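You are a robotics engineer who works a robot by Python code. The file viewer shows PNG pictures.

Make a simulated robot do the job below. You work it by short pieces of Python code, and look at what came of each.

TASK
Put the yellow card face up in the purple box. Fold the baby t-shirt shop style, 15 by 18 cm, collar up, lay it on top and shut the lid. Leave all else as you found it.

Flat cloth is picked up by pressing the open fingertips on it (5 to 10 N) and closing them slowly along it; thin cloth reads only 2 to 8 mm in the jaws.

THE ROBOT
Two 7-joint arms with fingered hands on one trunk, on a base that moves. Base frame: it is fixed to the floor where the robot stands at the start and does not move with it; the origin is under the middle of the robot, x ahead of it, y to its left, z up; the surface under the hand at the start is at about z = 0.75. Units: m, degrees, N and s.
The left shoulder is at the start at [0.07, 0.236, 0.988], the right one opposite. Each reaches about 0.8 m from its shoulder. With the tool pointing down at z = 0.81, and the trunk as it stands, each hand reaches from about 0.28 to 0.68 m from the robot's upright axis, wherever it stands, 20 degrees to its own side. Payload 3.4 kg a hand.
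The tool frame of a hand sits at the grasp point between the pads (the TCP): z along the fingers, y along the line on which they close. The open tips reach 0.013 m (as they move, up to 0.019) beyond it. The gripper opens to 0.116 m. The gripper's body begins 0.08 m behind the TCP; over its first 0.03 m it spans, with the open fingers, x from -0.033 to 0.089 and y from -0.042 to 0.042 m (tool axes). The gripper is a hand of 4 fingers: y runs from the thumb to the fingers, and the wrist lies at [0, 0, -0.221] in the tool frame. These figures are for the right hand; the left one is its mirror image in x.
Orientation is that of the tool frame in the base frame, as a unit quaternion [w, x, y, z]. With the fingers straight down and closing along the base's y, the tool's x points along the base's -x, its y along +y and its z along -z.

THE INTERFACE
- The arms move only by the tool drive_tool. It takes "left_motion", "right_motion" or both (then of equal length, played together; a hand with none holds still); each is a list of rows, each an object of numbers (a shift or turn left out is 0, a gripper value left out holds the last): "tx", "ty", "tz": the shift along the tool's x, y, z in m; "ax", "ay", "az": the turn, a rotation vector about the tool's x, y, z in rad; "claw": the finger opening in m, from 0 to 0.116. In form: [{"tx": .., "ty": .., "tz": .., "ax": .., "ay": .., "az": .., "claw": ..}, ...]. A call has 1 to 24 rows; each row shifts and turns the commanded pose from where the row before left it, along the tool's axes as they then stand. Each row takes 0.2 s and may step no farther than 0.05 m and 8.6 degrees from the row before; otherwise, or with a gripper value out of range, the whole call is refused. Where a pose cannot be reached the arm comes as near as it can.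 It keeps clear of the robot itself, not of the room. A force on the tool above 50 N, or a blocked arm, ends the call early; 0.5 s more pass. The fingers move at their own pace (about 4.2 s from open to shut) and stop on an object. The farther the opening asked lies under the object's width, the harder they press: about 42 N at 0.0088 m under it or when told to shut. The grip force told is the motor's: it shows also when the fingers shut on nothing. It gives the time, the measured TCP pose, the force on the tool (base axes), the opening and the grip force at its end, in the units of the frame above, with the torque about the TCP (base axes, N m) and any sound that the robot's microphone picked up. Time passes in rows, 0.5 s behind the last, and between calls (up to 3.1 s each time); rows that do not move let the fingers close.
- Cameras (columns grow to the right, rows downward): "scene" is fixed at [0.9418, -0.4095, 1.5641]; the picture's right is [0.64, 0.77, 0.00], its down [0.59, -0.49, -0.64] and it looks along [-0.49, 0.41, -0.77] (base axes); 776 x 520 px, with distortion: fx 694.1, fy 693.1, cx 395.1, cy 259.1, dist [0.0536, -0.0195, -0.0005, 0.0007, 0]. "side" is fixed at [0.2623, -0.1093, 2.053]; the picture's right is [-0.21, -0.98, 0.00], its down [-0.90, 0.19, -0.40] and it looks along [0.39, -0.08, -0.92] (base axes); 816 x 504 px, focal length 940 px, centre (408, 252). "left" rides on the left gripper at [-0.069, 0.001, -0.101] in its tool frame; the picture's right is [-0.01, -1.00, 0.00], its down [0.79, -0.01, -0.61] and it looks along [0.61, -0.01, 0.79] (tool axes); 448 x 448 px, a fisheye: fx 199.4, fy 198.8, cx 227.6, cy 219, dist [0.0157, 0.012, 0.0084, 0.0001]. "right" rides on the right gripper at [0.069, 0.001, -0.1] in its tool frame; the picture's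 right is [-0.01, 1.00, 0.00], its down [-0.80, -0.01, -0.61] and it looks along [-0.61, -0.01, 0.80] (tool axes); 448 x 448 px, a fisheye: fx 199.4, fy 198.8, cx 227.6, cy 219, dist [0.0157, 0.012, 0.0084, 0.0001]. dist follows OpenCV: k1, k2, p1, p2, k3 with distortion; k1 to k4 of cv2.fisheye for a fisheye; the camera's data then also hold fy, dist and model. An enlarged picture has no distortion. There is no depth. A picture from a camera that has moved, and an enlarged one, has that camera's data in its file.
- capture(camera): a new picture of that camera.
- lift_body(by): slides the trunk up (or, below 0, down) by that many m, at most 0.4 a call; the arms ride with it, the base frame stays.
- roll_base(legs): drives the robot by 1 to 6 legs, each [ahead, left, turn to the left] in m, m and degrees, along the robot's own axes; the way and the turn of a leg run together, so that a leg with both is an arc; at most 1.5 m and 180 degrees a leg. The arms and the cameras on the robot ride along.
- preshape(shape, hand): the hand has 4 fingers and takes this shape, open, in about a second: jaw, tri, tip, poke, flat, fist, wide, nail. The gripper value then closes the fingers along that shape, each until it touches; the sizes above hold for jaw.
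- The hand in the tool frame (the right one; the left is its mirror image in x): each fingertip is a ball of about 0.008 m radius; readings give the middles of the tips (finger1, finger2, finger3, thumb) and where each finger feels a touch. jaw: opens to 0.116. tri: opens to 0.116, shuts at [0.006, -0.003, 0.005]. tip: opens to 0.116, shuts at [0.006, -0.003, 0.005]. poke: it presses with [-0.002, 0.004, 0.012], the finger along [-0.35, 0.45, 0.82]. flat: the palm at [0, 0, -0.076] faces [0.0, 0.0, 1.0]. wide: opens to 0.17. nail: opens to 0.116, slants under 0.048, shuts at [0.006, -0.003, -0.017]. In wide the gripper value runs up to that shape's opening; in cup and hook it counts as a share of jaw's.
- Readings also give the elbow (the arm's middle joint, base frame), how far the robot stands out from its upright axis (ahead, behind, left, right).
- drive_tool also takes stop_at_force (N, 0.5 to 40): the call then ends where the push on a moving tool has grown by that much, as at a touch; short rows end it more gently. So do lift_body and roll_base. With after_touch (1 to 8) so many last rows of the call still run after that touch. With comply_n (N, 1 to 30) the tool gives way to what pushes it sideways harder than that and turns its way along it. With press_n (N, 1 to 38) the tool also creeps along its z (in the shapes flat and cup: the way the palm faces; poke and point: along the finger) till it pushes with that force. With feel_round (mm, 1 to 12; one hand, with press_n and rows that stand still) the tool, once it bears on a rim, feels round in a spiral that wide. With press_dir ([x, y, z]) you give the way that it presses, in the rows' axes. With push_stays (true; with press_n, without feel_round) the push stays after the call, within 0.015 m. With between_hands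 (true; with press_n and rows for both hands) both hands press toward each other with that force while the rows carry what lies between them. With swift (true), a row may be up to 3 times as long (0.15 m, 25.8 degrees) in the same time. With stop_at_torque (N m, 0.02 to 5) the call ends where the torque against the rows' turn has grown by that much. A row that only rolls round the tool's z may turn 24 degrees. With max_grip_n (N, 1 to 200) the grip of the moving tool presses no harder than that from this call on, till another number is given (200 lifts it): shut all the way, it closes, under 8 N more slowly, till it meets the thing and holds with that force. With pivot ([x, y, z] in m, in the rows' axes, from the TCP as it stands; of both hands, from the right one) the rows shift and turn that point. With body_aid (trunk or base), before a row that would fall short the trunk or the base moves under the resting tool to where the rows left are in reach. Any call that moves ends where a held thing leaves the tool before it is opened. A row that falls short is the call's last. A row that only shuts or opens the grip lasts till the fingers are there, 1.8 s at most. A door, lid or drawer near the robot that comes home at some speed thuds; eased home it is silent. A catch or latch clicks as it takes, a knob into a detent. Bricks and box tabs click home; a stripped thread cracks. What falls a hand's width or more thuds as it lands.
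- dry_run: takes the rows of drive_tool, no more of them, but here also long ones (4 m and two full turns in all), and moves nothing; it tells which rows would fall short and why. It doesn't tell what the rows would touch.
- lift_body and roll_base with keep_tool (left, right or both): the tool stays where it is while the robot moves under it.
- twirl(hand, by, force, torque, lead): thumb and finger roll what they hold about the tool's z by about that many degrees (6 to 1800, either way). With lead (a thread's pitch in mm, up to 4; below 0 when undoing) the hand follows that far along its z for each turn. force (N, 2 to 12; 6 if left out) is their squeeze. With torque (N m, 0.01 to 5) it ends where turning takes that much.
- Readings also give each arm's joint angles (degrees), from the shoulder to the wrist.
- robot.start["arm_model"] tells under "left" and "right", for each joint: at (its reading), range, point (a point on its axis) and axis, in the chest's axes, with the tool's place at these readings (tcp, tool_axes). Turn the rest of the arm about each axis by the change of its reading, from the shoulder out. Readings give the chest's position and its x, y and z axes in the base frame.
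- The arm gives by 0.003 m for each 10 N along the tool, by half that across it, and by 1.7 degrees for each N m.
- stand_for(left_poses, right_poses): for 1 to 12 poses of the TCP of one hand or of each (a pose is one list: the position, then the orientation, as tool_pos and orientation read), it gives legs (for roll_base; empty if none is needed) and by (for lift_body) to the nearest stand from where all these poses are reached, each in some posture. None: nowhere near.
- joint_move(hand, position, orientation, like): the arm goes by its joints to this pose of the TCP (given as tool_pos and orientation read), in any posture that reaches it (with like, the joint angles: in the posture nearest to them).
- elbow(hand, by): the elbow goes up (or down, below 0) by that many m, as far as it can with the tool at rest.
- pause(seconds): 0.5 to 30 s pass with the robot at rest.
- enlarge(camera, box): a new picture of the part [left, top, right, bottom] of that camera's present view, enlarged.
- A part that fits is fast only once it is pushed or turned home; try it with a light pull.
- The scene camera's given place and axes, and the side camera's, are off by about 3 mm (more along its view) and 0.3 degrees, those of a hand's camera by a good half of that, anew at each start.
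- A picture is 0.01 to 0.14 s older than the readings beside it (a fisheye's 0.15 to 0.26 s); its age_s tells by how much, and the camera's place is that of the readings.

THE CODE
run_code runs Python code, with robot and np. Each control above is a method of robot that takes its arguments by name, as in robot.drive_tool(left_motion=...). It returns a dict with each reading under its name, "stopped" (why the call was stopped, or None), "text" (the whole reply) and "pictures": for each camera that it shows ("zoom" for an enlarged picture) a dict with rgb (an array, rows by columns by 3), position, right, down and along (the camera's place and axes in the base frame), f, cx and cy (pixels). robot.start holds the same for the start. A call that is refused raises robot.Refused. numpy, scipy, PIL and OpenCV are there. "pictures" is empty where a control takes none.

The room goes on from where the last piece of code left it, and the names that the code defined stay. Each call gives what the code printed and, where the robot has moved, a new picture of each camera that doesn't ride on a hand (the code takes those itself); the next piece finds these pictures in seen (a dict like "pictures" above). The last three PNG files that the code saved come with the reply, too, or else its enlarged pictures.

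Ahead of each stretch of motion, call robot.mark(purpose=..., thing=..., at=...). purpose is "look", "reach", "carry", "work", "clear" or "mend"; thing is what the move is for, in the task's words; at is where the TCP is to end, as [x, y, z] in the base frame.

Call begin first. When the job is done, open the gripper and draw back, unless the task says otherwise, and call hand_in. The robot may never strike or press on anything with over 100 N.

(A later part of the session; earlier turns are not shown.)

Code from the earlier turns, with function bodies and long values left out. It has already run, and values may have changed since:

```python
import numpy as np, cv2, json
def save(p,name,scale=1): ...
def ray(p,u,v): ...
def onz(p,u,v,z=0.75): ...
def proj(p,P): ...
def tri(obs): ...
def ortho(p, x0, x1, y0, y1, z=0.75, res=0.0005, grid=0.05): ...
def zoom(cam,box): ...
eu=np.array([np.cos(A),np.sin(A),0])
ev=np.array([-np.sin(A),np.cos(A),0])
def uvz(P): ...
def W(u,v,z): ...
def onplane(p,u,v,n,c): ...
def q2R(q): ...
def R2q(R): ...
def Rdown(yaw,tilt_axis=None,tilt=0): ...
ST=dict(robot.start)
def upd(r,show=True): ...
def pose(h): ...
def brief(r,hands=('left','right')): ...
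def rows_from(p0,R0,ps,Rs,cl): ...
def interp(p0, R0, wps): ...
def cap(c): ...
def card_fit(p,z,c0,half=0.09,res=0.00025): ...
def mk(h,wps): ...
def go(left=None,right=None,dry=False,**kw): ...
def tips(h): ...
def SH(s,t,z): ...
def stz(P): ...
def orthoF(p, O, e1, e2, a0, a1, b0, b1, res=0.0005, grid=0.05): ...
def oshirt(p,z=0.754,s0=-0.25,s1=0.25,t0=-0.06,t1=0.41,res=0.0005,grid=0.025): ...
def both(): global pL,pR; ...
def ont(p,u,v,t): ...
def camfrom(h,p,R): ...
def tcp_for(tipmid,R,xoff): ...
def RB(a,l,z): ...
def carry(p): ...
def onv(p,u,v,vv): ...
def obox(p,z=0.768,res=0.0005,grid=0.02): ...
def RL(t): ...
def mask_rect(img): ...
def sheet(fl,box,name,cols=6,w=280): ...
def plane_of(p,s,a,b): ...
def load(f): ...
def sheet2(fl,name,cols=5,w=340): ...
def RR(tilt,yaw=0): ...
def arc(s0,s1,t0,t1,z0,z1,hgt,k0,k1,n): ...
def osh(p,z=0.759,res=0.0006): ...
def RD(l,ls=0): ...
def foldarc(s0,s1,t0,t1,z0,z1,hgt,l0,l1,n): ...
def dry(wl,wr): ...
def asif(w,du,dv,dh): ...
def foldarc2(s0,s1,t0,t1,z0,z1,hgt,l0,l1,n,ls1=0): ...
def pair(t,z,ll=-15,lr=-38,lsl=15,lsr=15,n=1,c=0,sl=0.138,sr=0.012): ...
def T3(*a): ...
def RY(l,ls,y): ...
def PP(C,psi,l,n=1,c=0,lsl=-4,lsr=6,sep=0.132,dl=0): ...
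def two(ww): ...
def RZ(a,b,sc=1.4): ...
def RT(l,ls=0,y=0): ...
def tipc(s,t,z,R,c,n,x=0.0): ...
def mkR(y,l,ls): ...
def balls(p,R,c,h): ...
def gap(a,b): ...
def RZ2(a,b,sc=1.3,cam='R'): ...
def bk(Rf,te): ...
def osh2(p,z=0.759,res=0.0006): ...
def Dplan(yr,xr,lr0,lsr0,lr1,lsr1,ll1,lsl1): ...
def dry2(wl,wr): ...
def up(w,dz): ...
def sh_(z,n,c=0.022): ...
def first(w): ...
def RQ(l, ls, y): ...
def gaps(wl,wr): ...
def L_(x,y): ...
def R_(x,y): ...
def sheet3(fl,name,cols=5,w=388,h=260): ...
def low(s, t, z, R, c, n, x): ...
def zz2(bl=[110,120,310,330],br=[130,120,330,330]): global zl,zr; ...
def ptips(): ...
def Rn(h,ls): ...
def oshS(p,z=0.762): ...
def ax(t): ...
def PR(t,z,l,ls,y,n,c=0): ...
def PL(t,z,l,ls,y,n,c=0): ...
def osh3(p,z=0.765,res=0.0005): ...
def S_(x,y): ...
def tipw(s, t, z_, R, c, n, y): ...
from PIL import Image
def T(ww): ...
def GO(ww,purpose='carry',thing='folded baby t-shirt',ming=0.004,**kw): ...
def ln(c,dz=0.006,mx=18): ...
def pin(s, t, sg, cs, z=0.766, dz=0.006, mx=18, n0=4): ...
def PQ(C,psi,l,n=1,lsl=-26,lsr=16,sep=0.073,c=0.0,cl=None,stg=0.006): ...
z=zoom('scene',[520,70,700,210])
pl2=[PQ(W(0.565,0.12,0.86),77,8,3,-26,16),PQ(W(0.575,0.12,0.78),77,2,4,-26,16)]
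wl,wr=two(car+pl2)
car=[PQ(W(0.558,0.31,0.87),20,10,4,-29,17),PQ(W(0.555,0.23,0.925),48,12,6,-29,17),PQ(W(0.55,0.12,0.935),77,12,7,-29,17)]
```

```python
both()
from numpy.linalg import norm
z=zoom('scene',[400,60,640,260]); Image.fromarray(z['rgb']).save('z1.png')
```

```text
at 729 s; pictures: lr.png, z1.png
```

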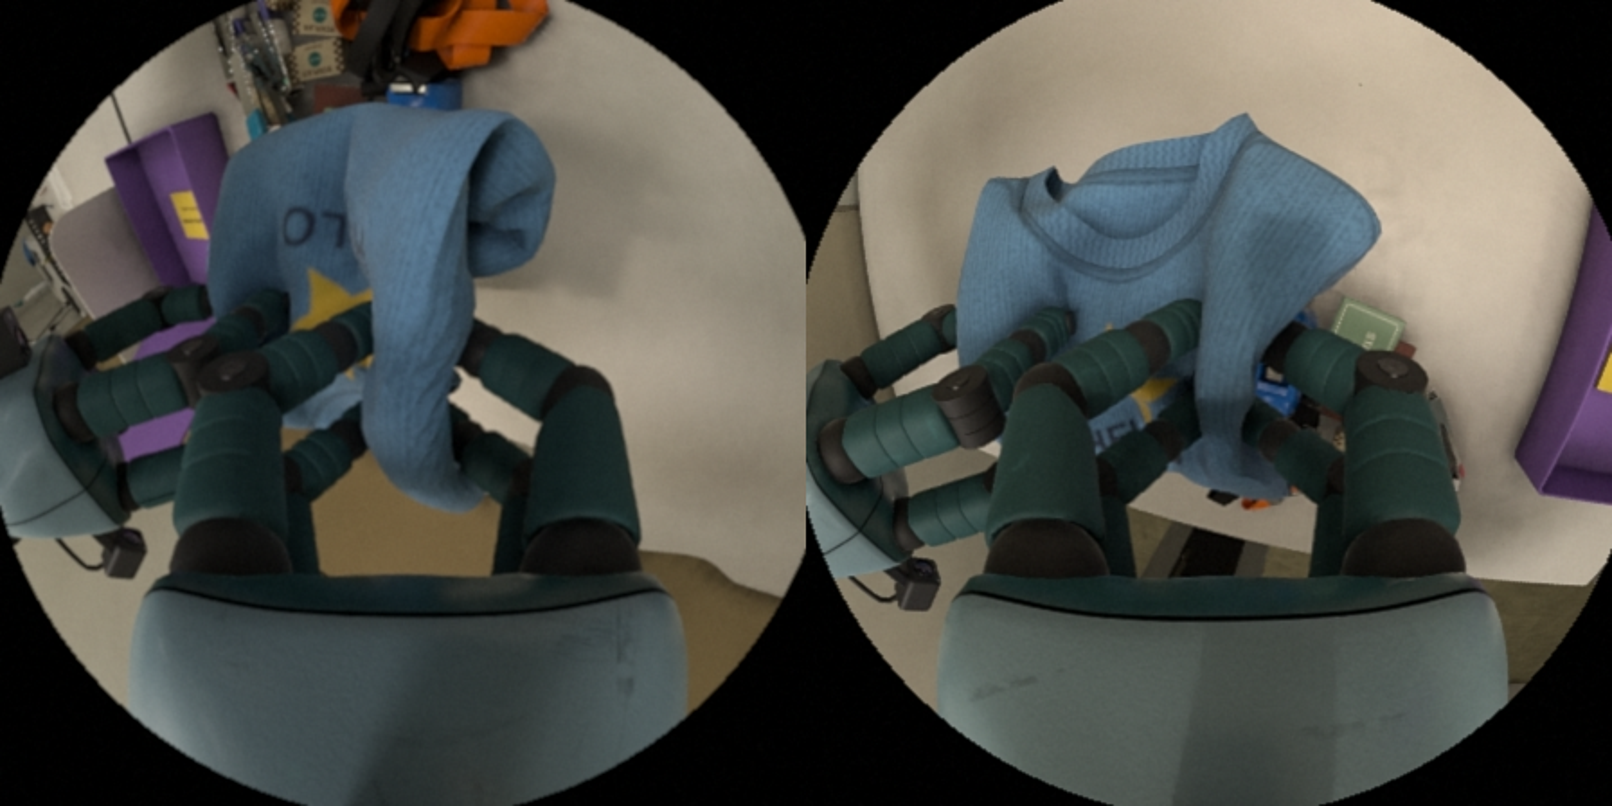

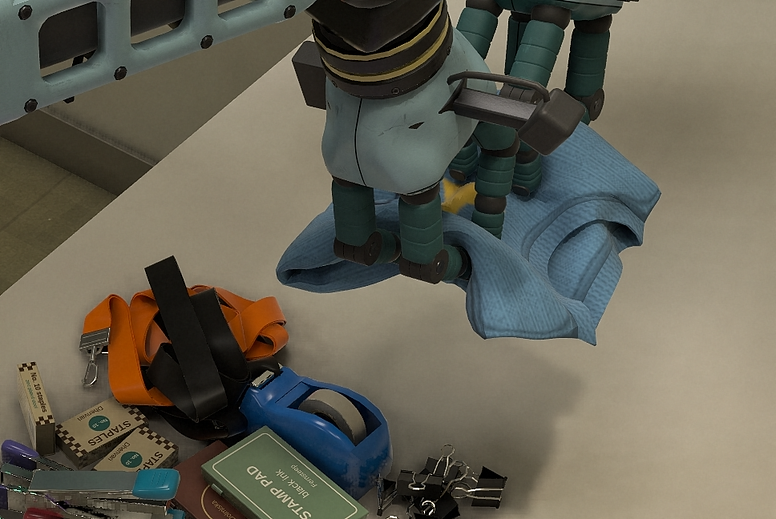

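```python
robot.mark(purpose='carry',thing='folded baby t-shirt',at=[float(x) for x in pose('right')[0]-ev*0.395])
r=brief(robot.roll_base(legs=[[0.004,-0.395,0.4]])); CMD={}
print(ST['robot x, y, heading'],uvz(np.array(list(ST['robot x, y, heading'][:2])+[0])))
print(tips('left'),tips('right'))
```

```text
t 731.5 stopped None | clock: 731.5
  left p [0.5871, -0.1177, 0.9382] uvz [ 0.5518 -0.2324  0.9382] F [-0.2, -1.4, -2.4] w 0.0133 g 24.4 q [98.1, 40.0, -100.9, 115.0, -90.6, 51.4, 163.6] elb [0.3925 0.1538 1.169 ]
  right p [0.6091, -0.1912, 0.9382] uvz [ 0.5588 -0.3088  0.9382] F [0.2, 0.6, 0.8] w 0.0115 g 25.4 q [92.2, 46.5, -91.6, 116.6, -94.0, 69.1, -21.7] elb [ 0.386 -0.651  1.15 ]
[0.1455, -0.2189, 12.2] [ 0.0989 -0.2435  0.    ]
[array([ 0.533 , -0.2433,  0.9365]), array([ 0.5699, -0.2416,  0.9441]), array([ 0.5712, -0.2251,  0.9362]), array([ 0.5357, -0.2249,  0.9279])] [array([ 0.5784, -0.3142,  0.9385]), array([ 0.5419, -0.3169,  0.929 ]), array([ 0.5405, -0.2994,  0.9341]), array([ 0.5763, -0.2983,  0.9434])]
at 732 s; pictures: scene, side
```

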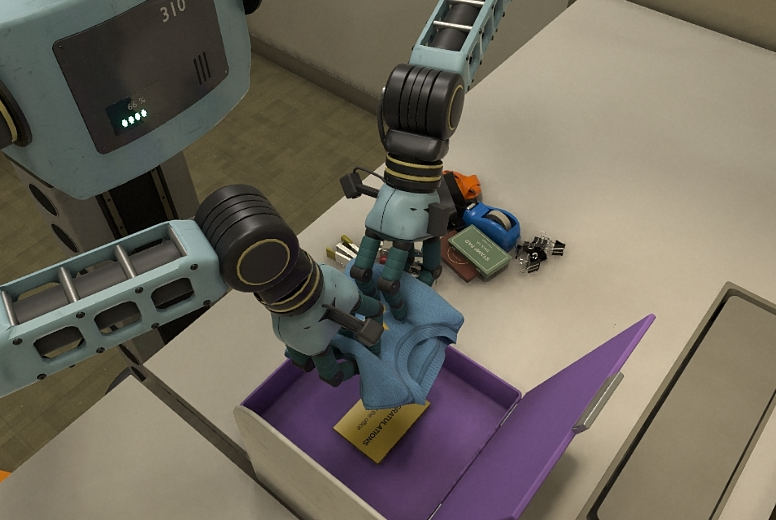

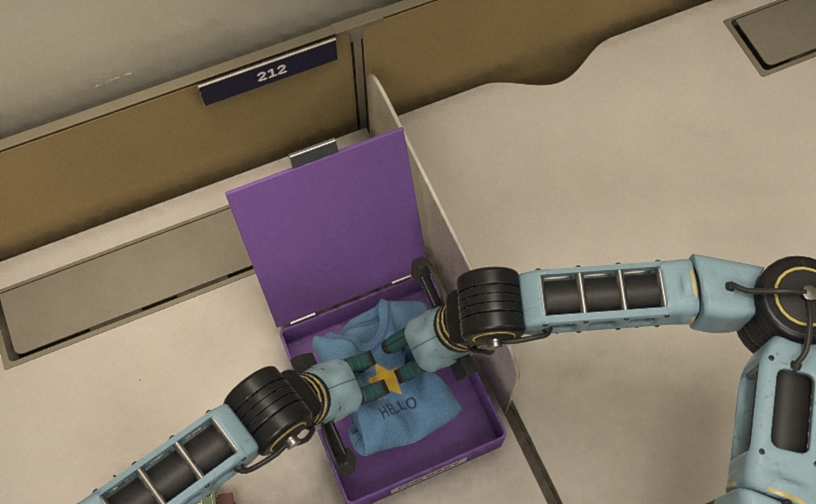

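```python
both()
zs=zoom('side',[300,280,500,480]); zc=zoom('scene',[230,230,560,520])
Image.fromarray(zs['rgb']).save('z1.png'); Image.fromarray(zc['rgb']).save('z2.png')
```

```text
at 733 s; pictures: lr.png, z1.png, z2.png
```

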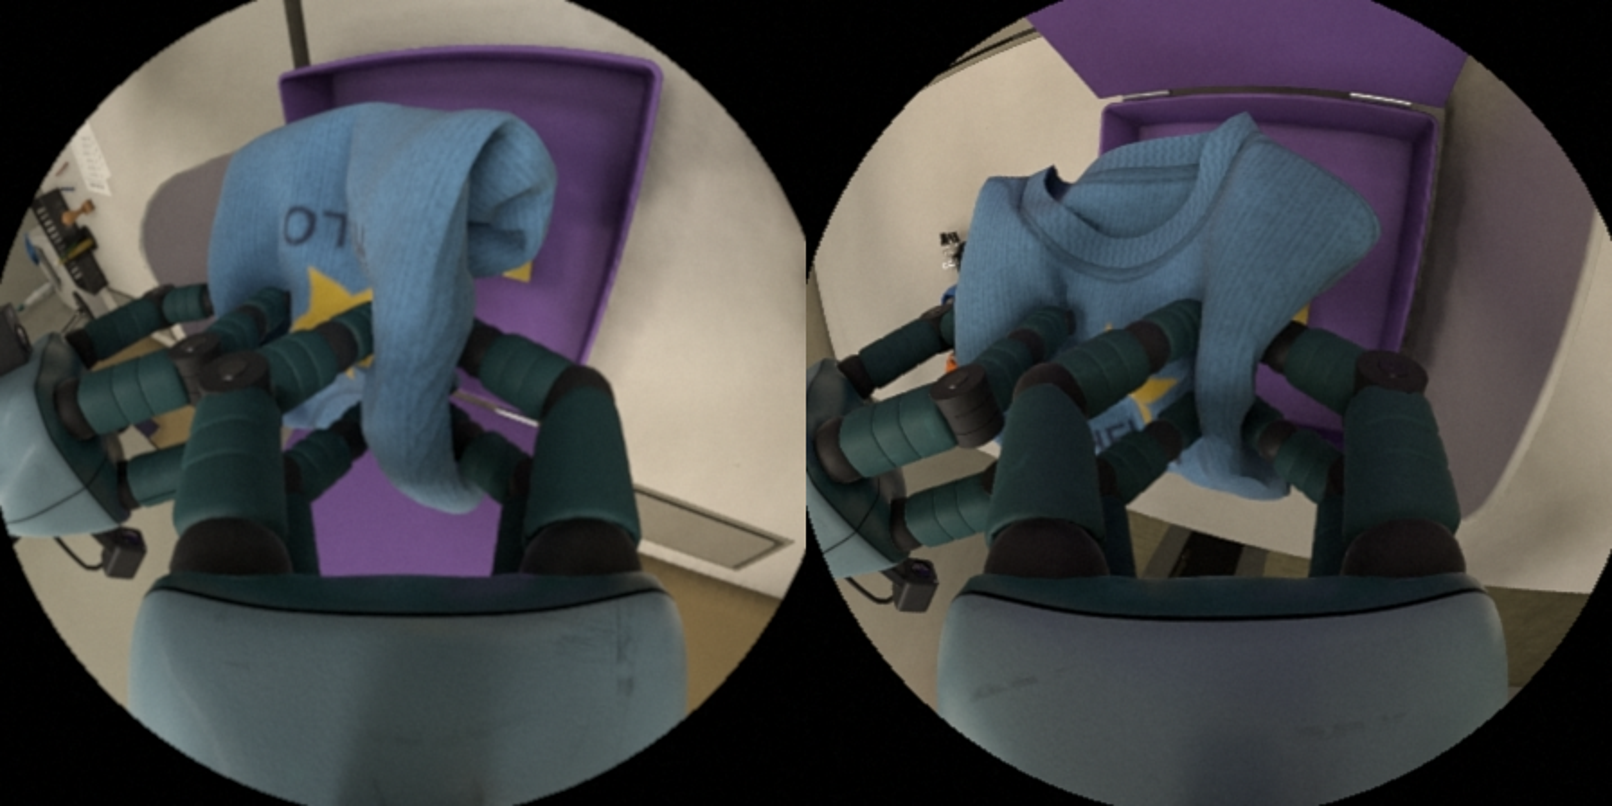

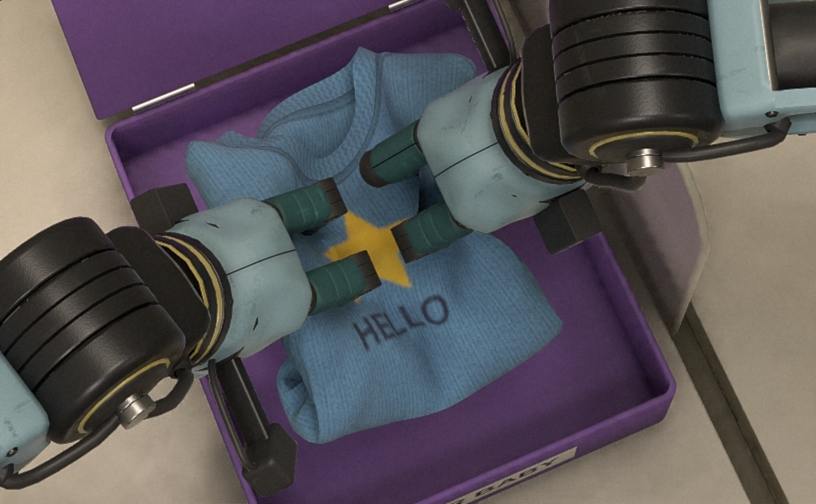

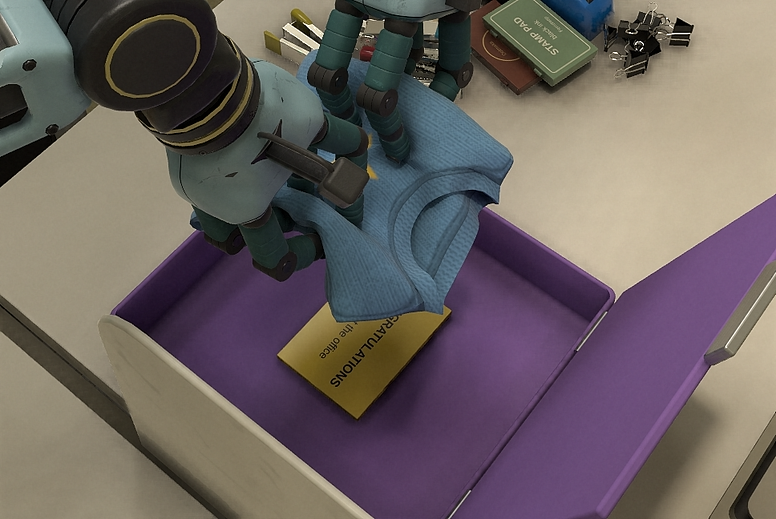

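```python
for nm,a,b in[('collar tip',(360,47),(443,313)),('R shoulder',(474,62),(335,320)),('L shoulder',(190,143),(512,153)),('fold R',(562,322),(193,222)),('fold L',(312,438),(300,62))]:
    X,e=tri([(zs,)+a,(zc,)+b]); print(nm,uvz(X),e)
pl=cap('left'); pr=cap('right')
print('rim L-cam',[uvz(onz(pl,x/1.8,y/1.8,0.81)) for x,y in[(655,70),(628,220),(590,355),(287,80)]])
print('rim R-cam',[uvz(onz(pr,(x-806)/1.8,y/1.8,0.81)) for x,y in[(1435,122),(1420,230),(1400,345),(1108,108)]])
print('rim side',[uvz(onz(zs,x,y,0.81)) for x,y in[(113,133),(668,388),(600,240)]])
print('divider top',[uvz(onz(pr,(x-806)/1.8,y/1.8,0.93)) for x,y in[(1595,220),(1560,350),(1510,470)]])
print('divider side',[uvz(onz(zs,x,y,0.93)) for x,y in[(695,190),(705,215)]])
```

```text
collar tip [ 0.6494 -0.3001  0.9143] [0.0012, 0.0012]
R shoulder [ 0.6112 -0.3484  0.933 ] [0.0002, 0.0002]
L shoulder [ 0.6258 -0.2004  0.9426] [0.001, 0.001]
fold R [ 0.4819 -0.338   0.8926] [0.0014, 0.0014]
fold L [ 0.468  -0.2067  0.9184] [0.0063, 0.0063]
rim L-cam [array([ 0.4491, -0.1713,  0.81  ]), array([ 0.5256, -0.1694,  0.81  ]), array([ 0.622 , -0.1671,  0.81  ]), array([ 0.4505, -0.3866,  0.81  ])]
rim R-cam [array([ 0.6979, -0.3966,  0.81  ]), array([ 0.6267, -0.3957,  0.81  ]), array([ 0.5502, -0.3984,  0.81  ]), array([ 0.6989, -0.1751,  0.81  ])]
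rim side [array([ 0.694 , -0.1692,  0.81  ]), array([ 0.444 , -0.3883,  0.81  ]), array([ 0.5314, -0.3898,  0.81  ])]
divider top [array([ 0.6372, -0.4274,  0.93  ]), array([ 0.5913, -0.4279,  0.93  ]), array([ 0.5407, -0.4292,  0.93  ])]
divider side [array([ 0.5072, -0.4214,  0.93  ]), array([ 0.4937, -0.4203,  0.93  ])]
at 736 s; pictures: none, as the robot has not moved
```

```python
def clr(w,h,c=None):
    B_,r_=balls(w[0],w[1],w[2] if c is None else c,h); U=np.array([[b@eu,b@ev,b[2]] for b in B_])
    def dbox(v0,v1,z1): 
        dv=np.maximum(0,np.maximum(v0-U[:,1],U[:,1]-v1)); dz=np.maximum(0,U[:,2]-z1); return round(float((np.hypot(dv,dz)-r_).min()),3)
    return (dbox(-0.169,-0.163,0.81),) if h=='left' else (dbox(-0.399,-0.390,0.81),dbox(-0.45,-0.421,0.93))
def PB(z,sep,lsl,lsr,c,n=1,l=2,u=0.572,v=-0.279): return PQ(W(u,v,z),77.5,l,n,-lsl,lsr,sep,c)
dn=[PB(0.85,0.073,27,18,0,4,9,0.568,-0.277),PB(0.795,0.073,26,19,0,4,4,0.571),PB(0.774,0.073,25,20,0,3,2)]
rel=[PB(0.775,0.075,25,20,0.018),PB(0.779,0.079,23,19,0.023),PB(0.788,0.087,20,17,0.028),PB(0.798,0.100,15,13,0.033),PB(0.803,0.114,9,8,0.038),PB(0.804,0.126,4,3,0.040)]
for w in dn: print(clr(w[0],'left',0.004),clr(w[1],'right',0.003),gap(w[0][:2]+(0.004,),w[1][:2]+(0.003,)))
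for w in rel: print(clr(w[0],'left'),clr(w[1],'right'),gap(w[0][:3],w[1][:3]))
wl,wr=two(dn+rel); print(dry(wl,wr))
```

```text
(0.044,) (0.055, 0.031) 0.005
(0.007,) (0.012, 0.01) 0.004
(0.005,) (0.01, 0.001) 0.004
(0.002,) (0.004, 0.001) -0.002
(-0.001,) (0.001, 0.002) -0.004
(-0.006,) (-0.004, 0.007) -0.004
(0.001,) (0.003, 0.015) -0.003
(0.001,) (0.002, 0.015) -0.002
(0.001,) (0.002, 0.011) 0.001
every row is in reach
at 739 s; pictures: scene, side
```

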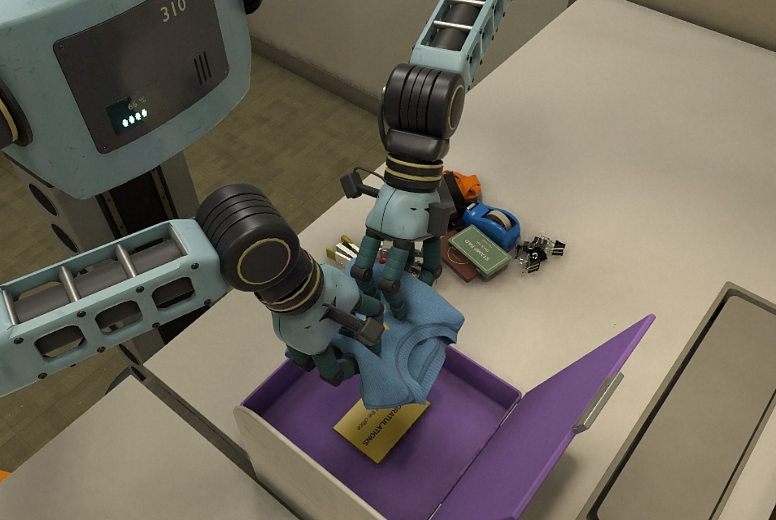

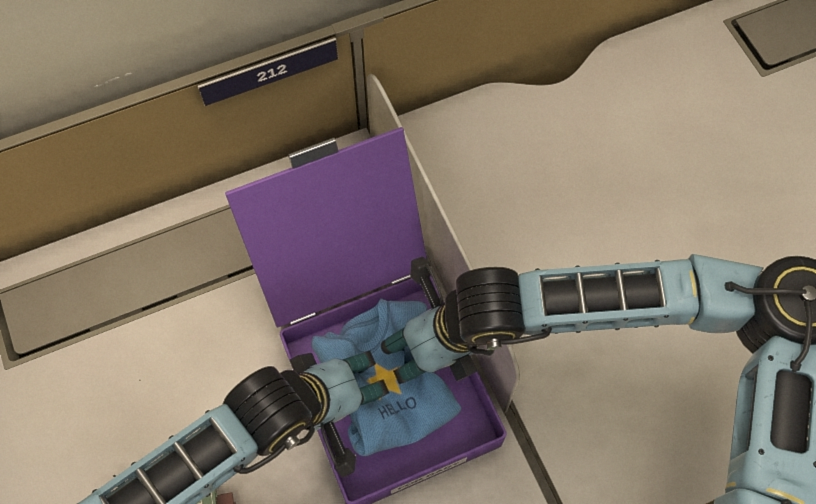

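```python
def HB(h,v,z,lean,c,n=1,l=2,u=None):
    u=(0.569 if h=='left' else 0.575) if u is None else u
    w=PQ(W(u,v,z),77.0,l,n,-lean,lean,0.0,c,None,0.0)
    return w[0] if h=='left' else w[1]
Rd=[HB('right',-0.314,0.85,17,0,4,9,0.571),HB('right',-0.3165,0.797,16.5,0,4,4,0.574),HB('right',-0.317,0.775,16,0,3)]
Ld=[HB('left',-0.241,0.853,27,0,4,9,0.565),HB('left',-0.2445,0.805,26,0,4,4,0.568),HB('left',-0.246,0.790,25,0,3)]
for a,b in zip(Ld,Rd): print(clr(a,'left',0.004),clr(b,'right',0.003),gap(a[:2]+(0.004,),b[:2]+(0.003,)))
Lr=[HB('left',v,z,le,c) for v,z,le,c in[(-0.244,0.795,23,0.018),(-0.241,0.800,20,0.023),(-0.236,0.803,17,0.028),(-0.229,0.805,13,0.033),(-0.222,0.805,8,0.038),(-0.215,0.804,3,0.042)]]
for a in Lr: print(clr(a,'left'),gap(a[:3],Rd[-1][:2]+(0.003,)))
Rr2=[HB('right',v,z,le,c) for v,z,le,c in[(-0.317,0.778,12,0.017),(-0.319,0.785,8,0.022),(-0.323,0.791,5,0.027),(-0.329,0.795,2,0.032),(-0.336,0.797,0,0.037),(-0.342,0.797,-2,0.040)]]
for a in Rr2: print(clr(a,'right'))
print(dry(Ld+Lr,Rd+[Rd[-1][:3]+(6,)]))
print(dry(None,Rd+Rr2))
```

```text
(0.047,) (0.056, 0.032) 0.004
(0.012,) (0.014, 0.017) 0.004
(0.01,) (0.01, 0.012) 0.006
(0.005,) 0.001
(0.005,) 0.001
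(0.006,) 0.003
(0.008,) 0.006
(0.003,) 0.008
(0.001,) 0.007
(0.008, 0.024)
(0.008, 0.036)
(0.009, 0.033)
(0.012, 0.028)
(0.005, 0.02)
(0.0, 0.015)
every row is in reach
every row is in reach
at 740 s; pictures: scene, side
```

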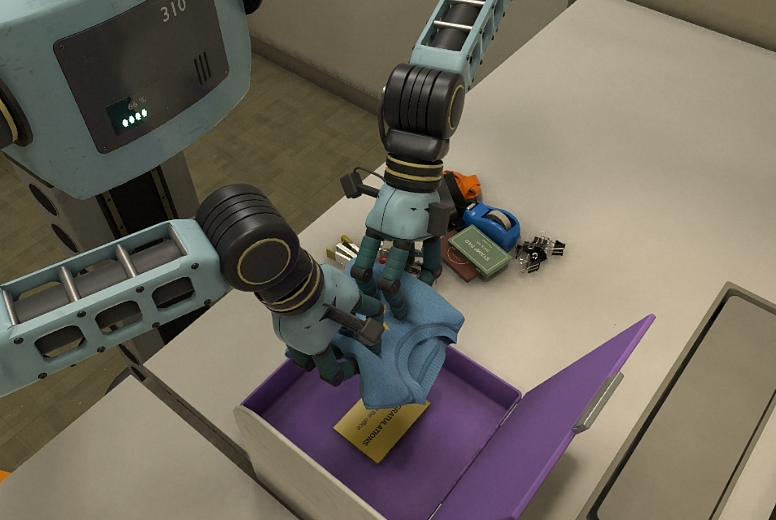

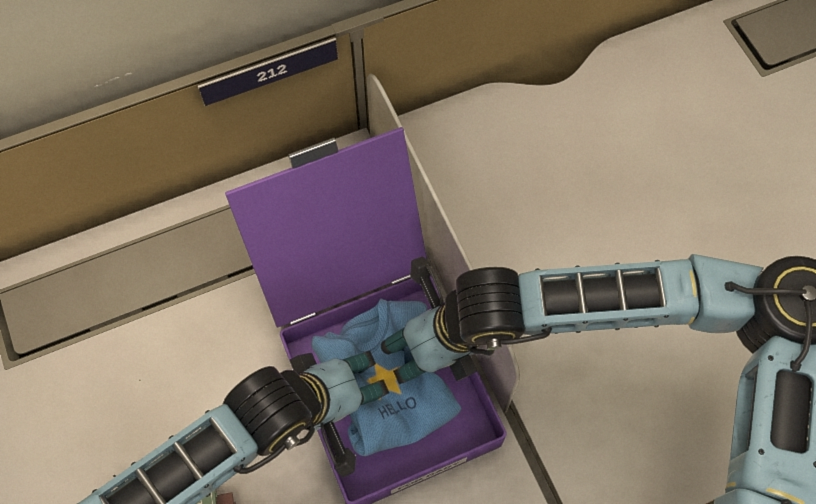

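```python
Rd=[HB('right',-0.314,0.86,17,0,4,9,0.564),HB('right',-0.3165,0.808,16.5,0,4,6,0.566)]
Ld=[HB('left',-0.2405,0.862,28,0,4,9,0.558),HB('left',-0.244,0.815,27,0,4,6,0.560)]
print(gaps(Ld,Rd)); d=dry(Ld,Rd); print(d)
robot.mark(purpose='carry',thing='folded baby t-shirt',at=[float(x) for x in W(0.576,-0.317,0.78)])
if d.strip()=='every row is in reach': r=go(left=Ld,right=Rd)
print(tips('left'),tips('right'))
```

```text
[0.007, 0.007, 0.007, 0.008, 0.007, 0.007, 0.007, 0.007]
every row is in reach
t 742.4 stopped None | clock: 742.4
  left p [0.5964, -0.1247, 0.8192] uvz [ 0.5596 -0.2411  0.8192] F [-0.1, -0.8, -2.0] w 0.0133 g 25.2 q [85.8, 31.9, -107.4, 101.5, -93.3, 43.8, 157.5] elb [0.4124 0.1212 1.116 ]
  right p [0.6179, -0.1984, 0.8136] uvz [ 0.5659 -0.3176  0.8136] F [-0.2, 1.2, 0.9] w 0.0115 g 24.7 q [79.2, 42.8, -98.0, 105.4, -100.0, 59.9, -27.4] elb [ 0.3929 -0.6371  1.097 ]
   left joints allow a turn about the tool's z of: [330.0, -10.0]
   right joints allow a turn about the tool's z of: [200.0, -140.0]
[array([ 0.5405, -0.2518,  0.8192]), array([ 0.578 , -0.2506,  0.8231]), array([ 0.5787, -0.2339,  0.8154]), array([ 0.5426, -0.2333,  0.8107])] [array([ 0.5854, -0.3233,  0.8119]), array([ 0.5482, -0.3256,  0.8063]), array([ 0.5475, -0.3081,  0.8113]), array([ 0.584 , -0.3073,  0.8168])]
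at 742 s; pictures: scene, side
```

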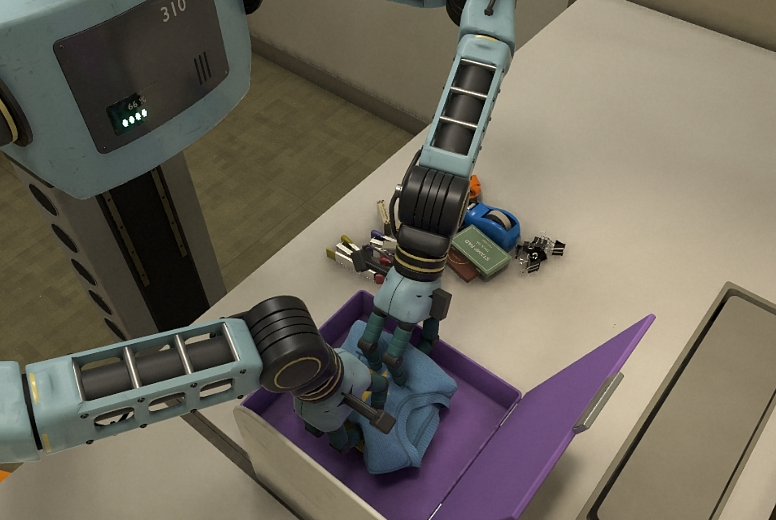

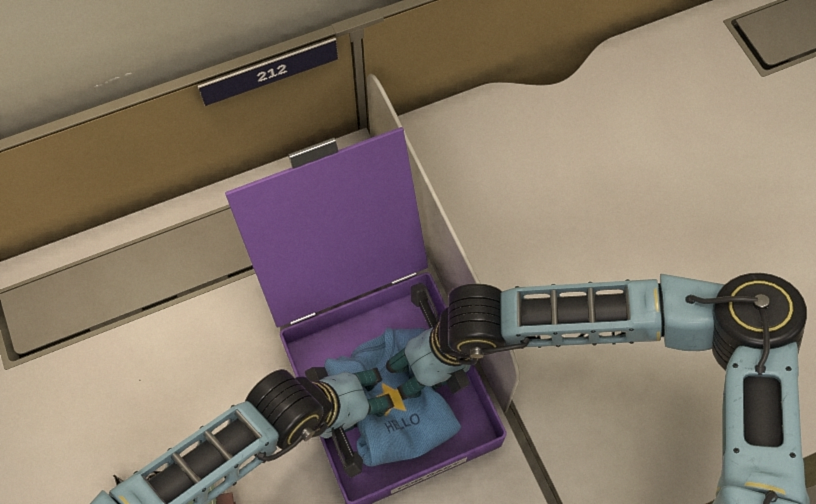

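```python
both()
zs=zoom('side',[300,280,500,480]); zc=zoom('scene',[230,230,560,520])
Image.fromarray(zs['rgb']).save('z1.png'); Image.fromarray(zc['rgb']).save('z2.png')
```

```text
at 744 s; pictures: lr.png, z1.png, z2.png
```

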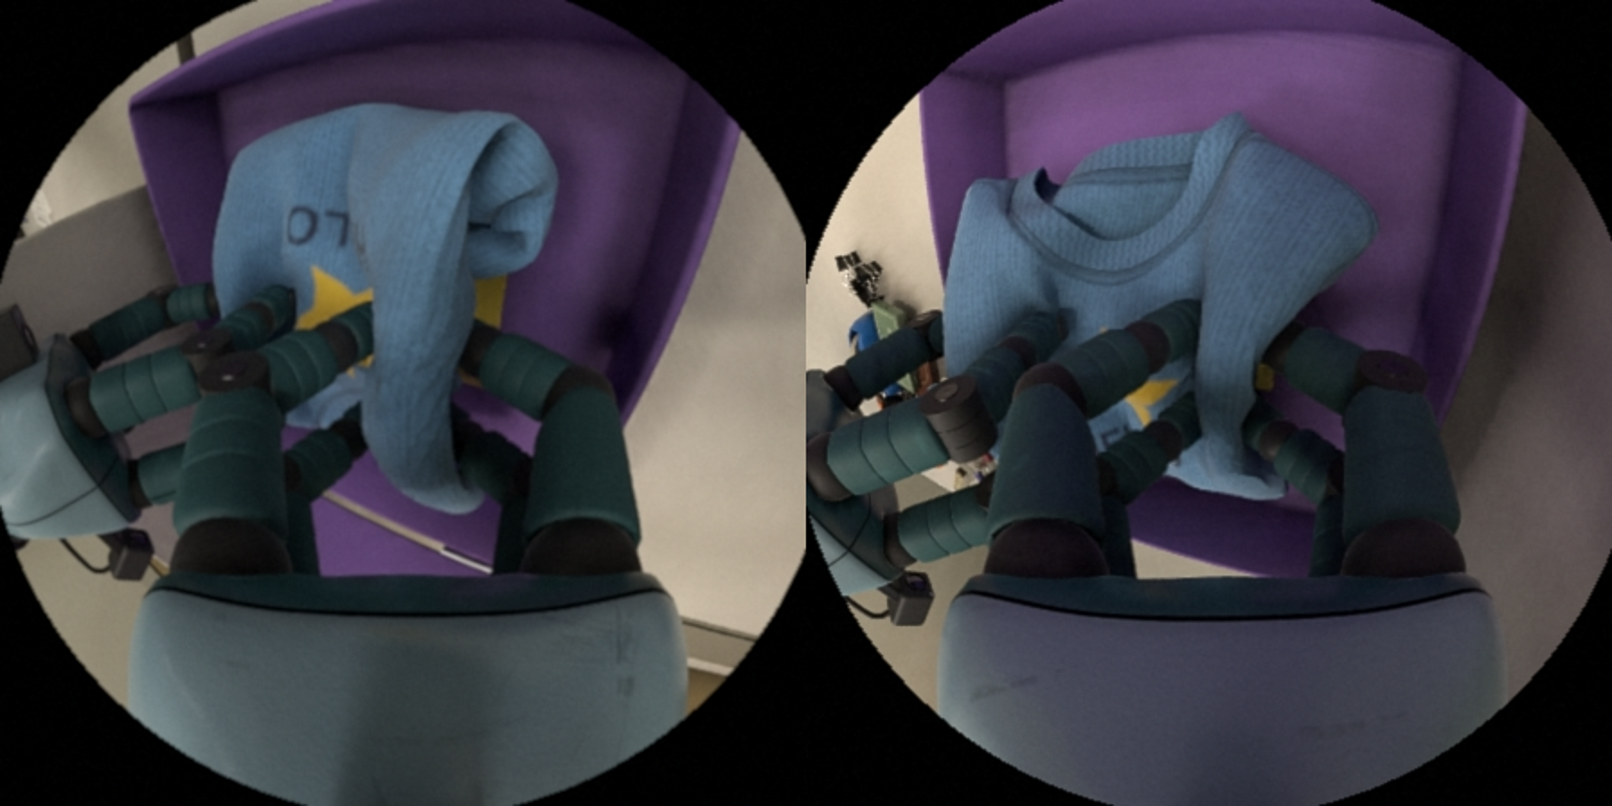

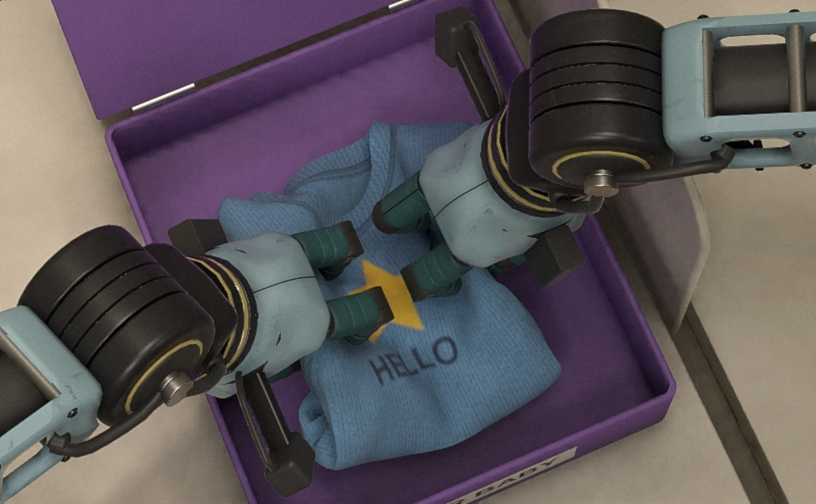

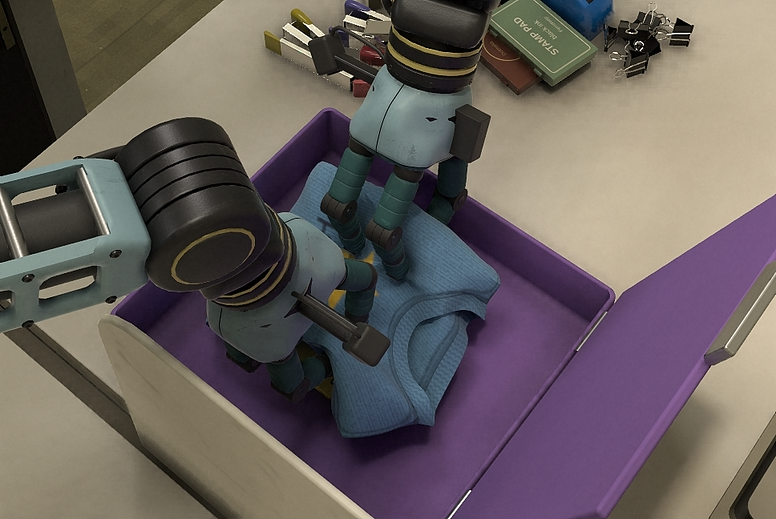

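```python
Rd=[HB('right',-0.317,0.775,16,0,4,4,0.571)]
Ld=[HB('left',-0.246,0.788,25,0,4,4,0.565)]
print(gaps(Ld,Rd)); d=dry(Ld,Rd); print(d)
if d.strip()=='every row is in reach': r=go(left=Ld,right=Rd,stop_at_force=5)
print(tips('left'),tips('right'))
```

```text
[0.006, 0.006, 0.006, 0.006]
every row is in reach
t 749.5 stopped None | clock: 749.5
  left p [0.6019, -0.1268, 0.7925] uvz [ 0.5645 -0.2443  0.7925] F [-0.6, -0.5, -1.4] w 0.0133 g 24.8 q [83.1, 27.9, -107.9, 95.3, -91.8, 44.8, 155.3] elb [0.4181 0.1037 1.103 ]
  right p [0.6232, -0.1978, 0.7815] uvz [ 0.5713 -0.3181  0.7815] F [-0.1, 0.4, 3.4] w 0.0115 g 25.2 q [76.1, 39.6, -98.8, 98.9, -98.9, 58.6, -30.6] elb [ 0.3974 -0.6248  1.083 ]
   left joints allow a turn about the tool's z of: [320.0, -10.0]
   right joints allow a turn about the tool's z of: [200.0, -140.0]
[array([ 0.5455, -0.2551,  0.7928]), array([ 0.5831, -0.2538,  0.7954]), array([ 0.5835, -0.2368,  0.7883]), array([ 0.5472, -0.2362,  0.7849])] [array([ 0.5906, -0.3239,  0.779 ]), array([ 0.5531, -0.326 ,  0.7751]), array([ 0.5528, -0.3085,  0.7799]), array([ 0.5895, -0.3078,  0.7838])]
at 750 s; pictures: scene, side
```

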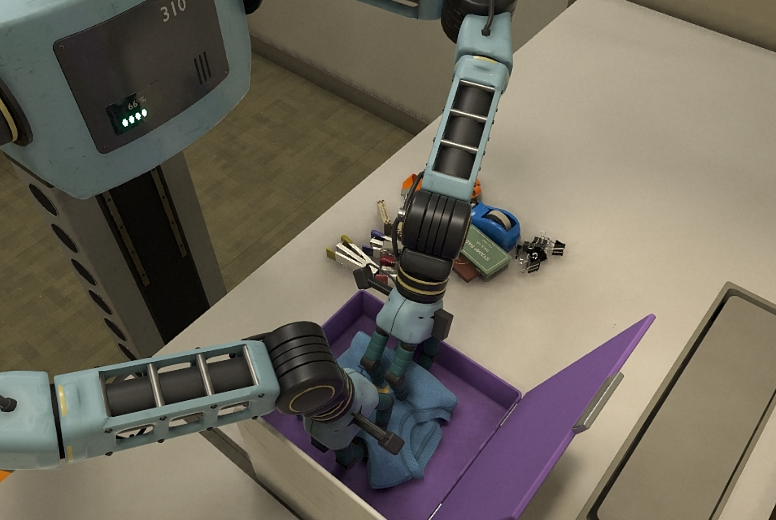

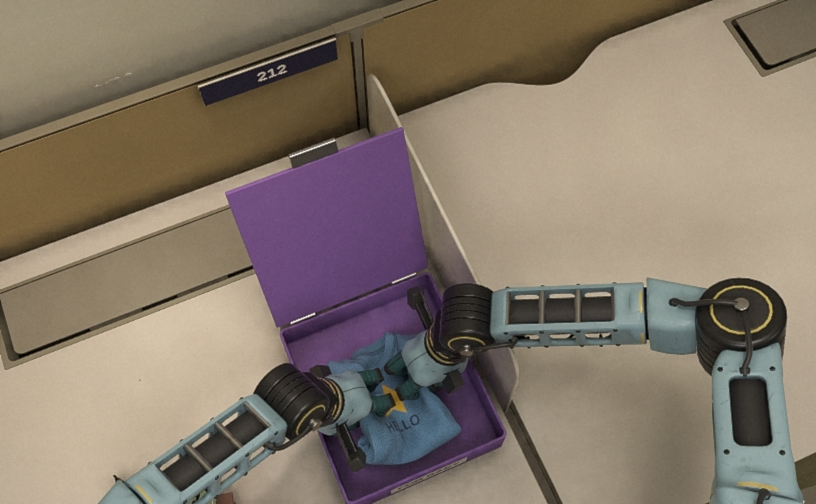

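```python
both()
zs=zoom('side',[300,280,500,480]); zc=zoom('scene',[270,280,520,510])
Image.fromarray(zs['rgb']).save('z1.png'); Image.fromarray(zc['rgb']).save('z2.png')
```

```text
at 751 s; pictures: lr.png, z1.png, z2.png
```

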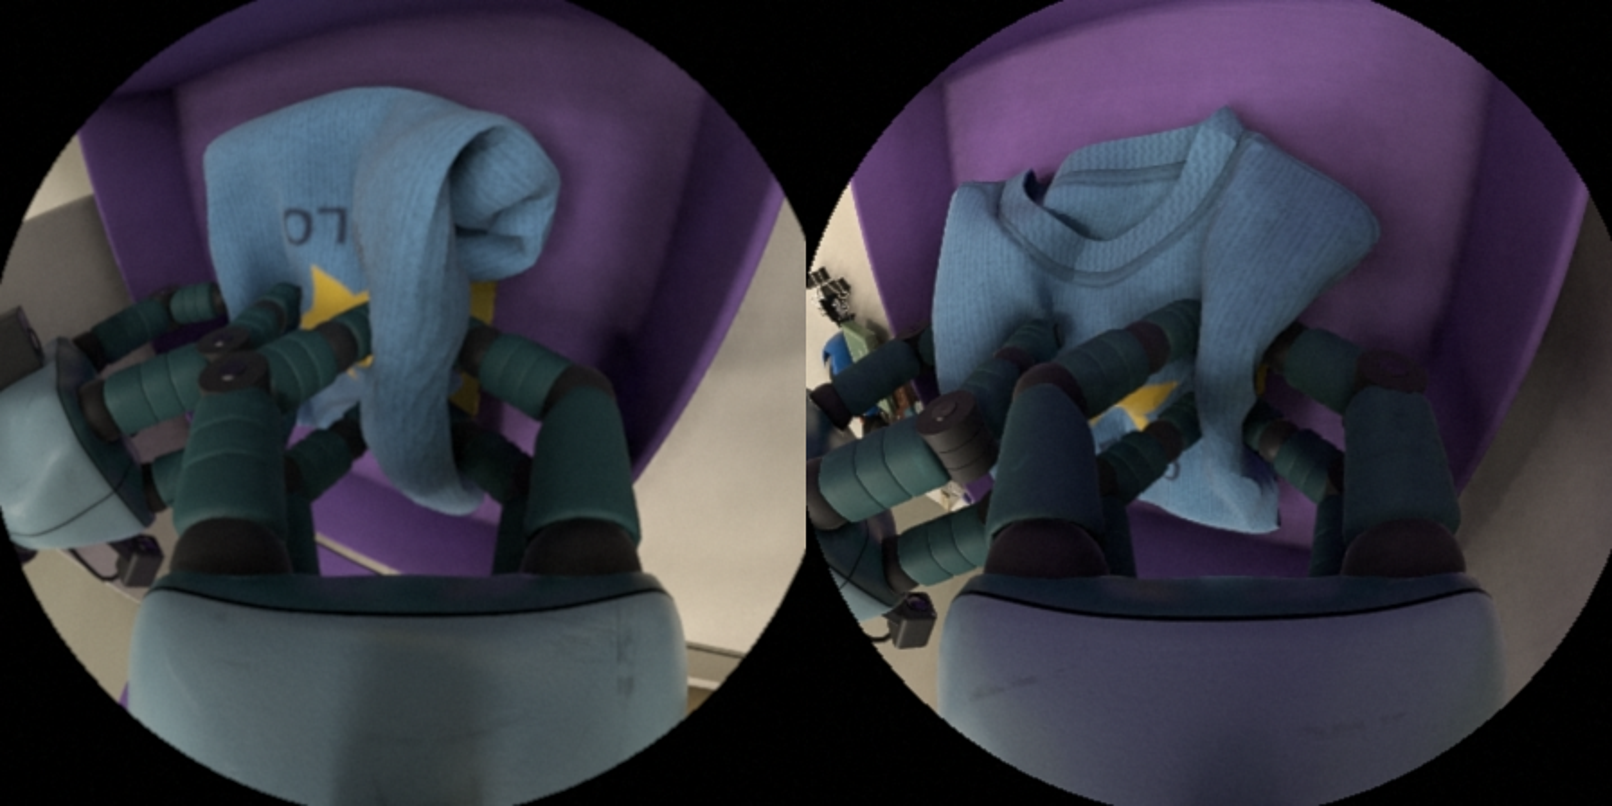

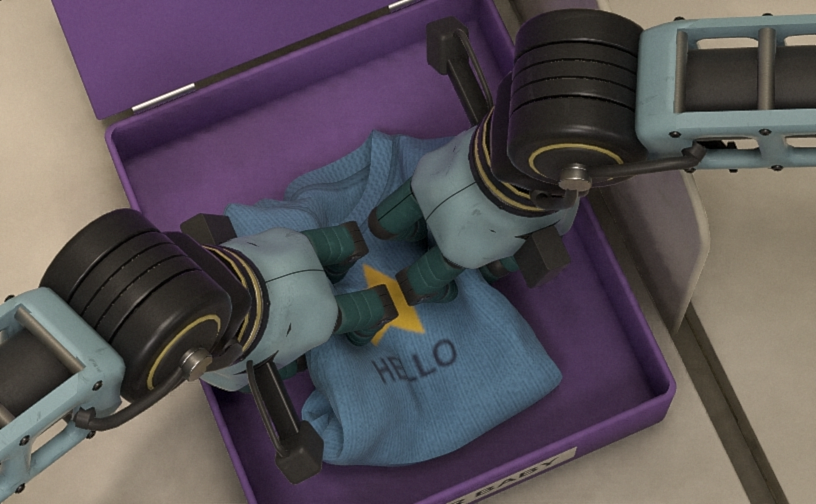

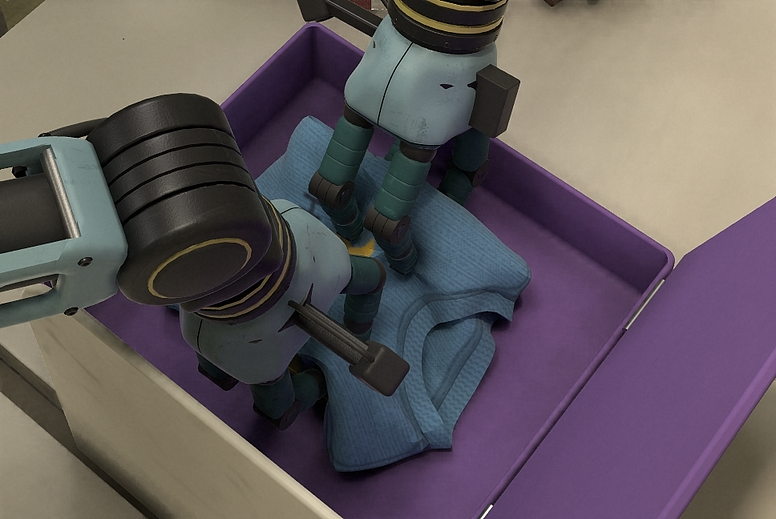

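```python
Lr=[HB('left',v,z,le,c,1,3,0.565) for v,z,le,c in[(-0.245,0.791,24.5,0.018),(-0.2435,0.796,23,0.022),(-0.241,0.800,20,0.026),(-0.236,0.803,17,0.030),(-0.229,0.805,13,0.034),(-0.222,0.806,8,0.038),(-0.217,0.806,4,0.041)]]
pr_,Rr_=pose('right')
for a in Lr: print(clr(a,'left'),gap(a[:3],(pr_,Rr_,0.003)))
d=dry(Lr,None); print(d)
robot.mark(purpose='clear',thing='folded baby t-shirt',at=[float(x) for x in Lr[-1][0]])
if d.strip()=='every row is in reach': r=go(left=Lr,stop_at_force=6)
print(tips('left'),tips('right'))
```

```text
(0.005,) 0.001
(0.004,) -0.0
(0.004,) -0.001
(0.005,) 0.002
(0.008,) 0.005
(0.004,) 0.007
(0.003,) 0.007
every row is in reach
t 754.9 stopped None | clock: 754.9
  left p [0.5966, -0.0994, 0.8108] uvz [ 0.5648 -0.2163  0.8108] F [-0.7, -0.1, -0.7] w 0.041 g 0.0 q [91.5, 18.5, -111.0, 91.7, -90.9, 64.4, 163.4] elb [0.435  0.0615 1.139 ]
   left joints allow a turn about the tool's z of: [330.0, -10.0]
[array([ 0.5457, -0.2449,  0.8074]), array([ 0.5851, -0.2443,  0.8085]), array([ 0.5831, -0.1887,  0.8048]), array([ 0.5464, -0.1876,  0.8038])] [array([ 0.5906, -0.324 ,  0.7789]), array([ 0.5531, -0.3261,  0.775 ]), array([ 0.5528, -0.3086,  0.7798]), array([ 0.5895, -0.3079,  0.7837])]
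at 755 s; pictures: scene, side
```

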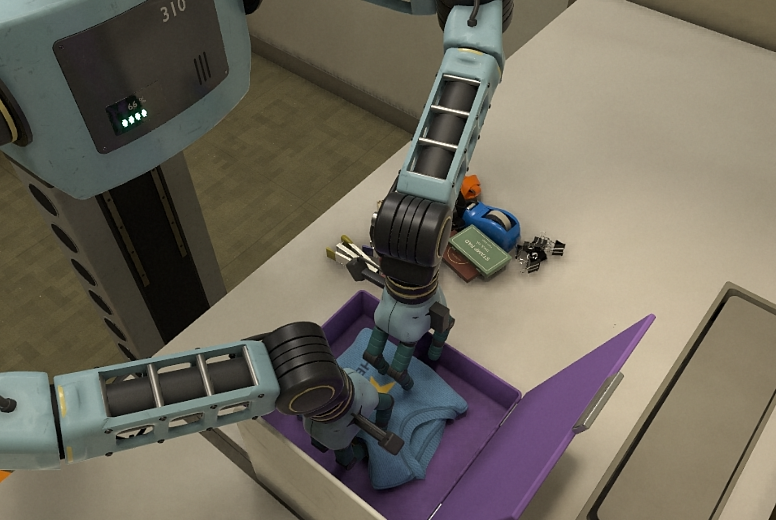

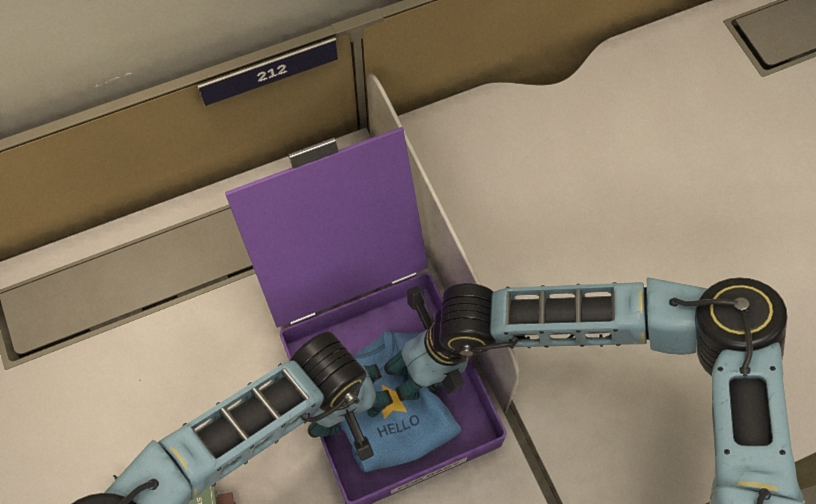

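```python
both()
zs=zoom('side',[300,280,500,480]); zc=zoom('scene',[270,280,520,510])
Image.fromarray(zs['rgb']).save('z1.png'); Image.fromarray(zc['rgb']).save('z2.png')
```

```text
at 755 s; pictures: lr.png, z1.png, z2.png
```

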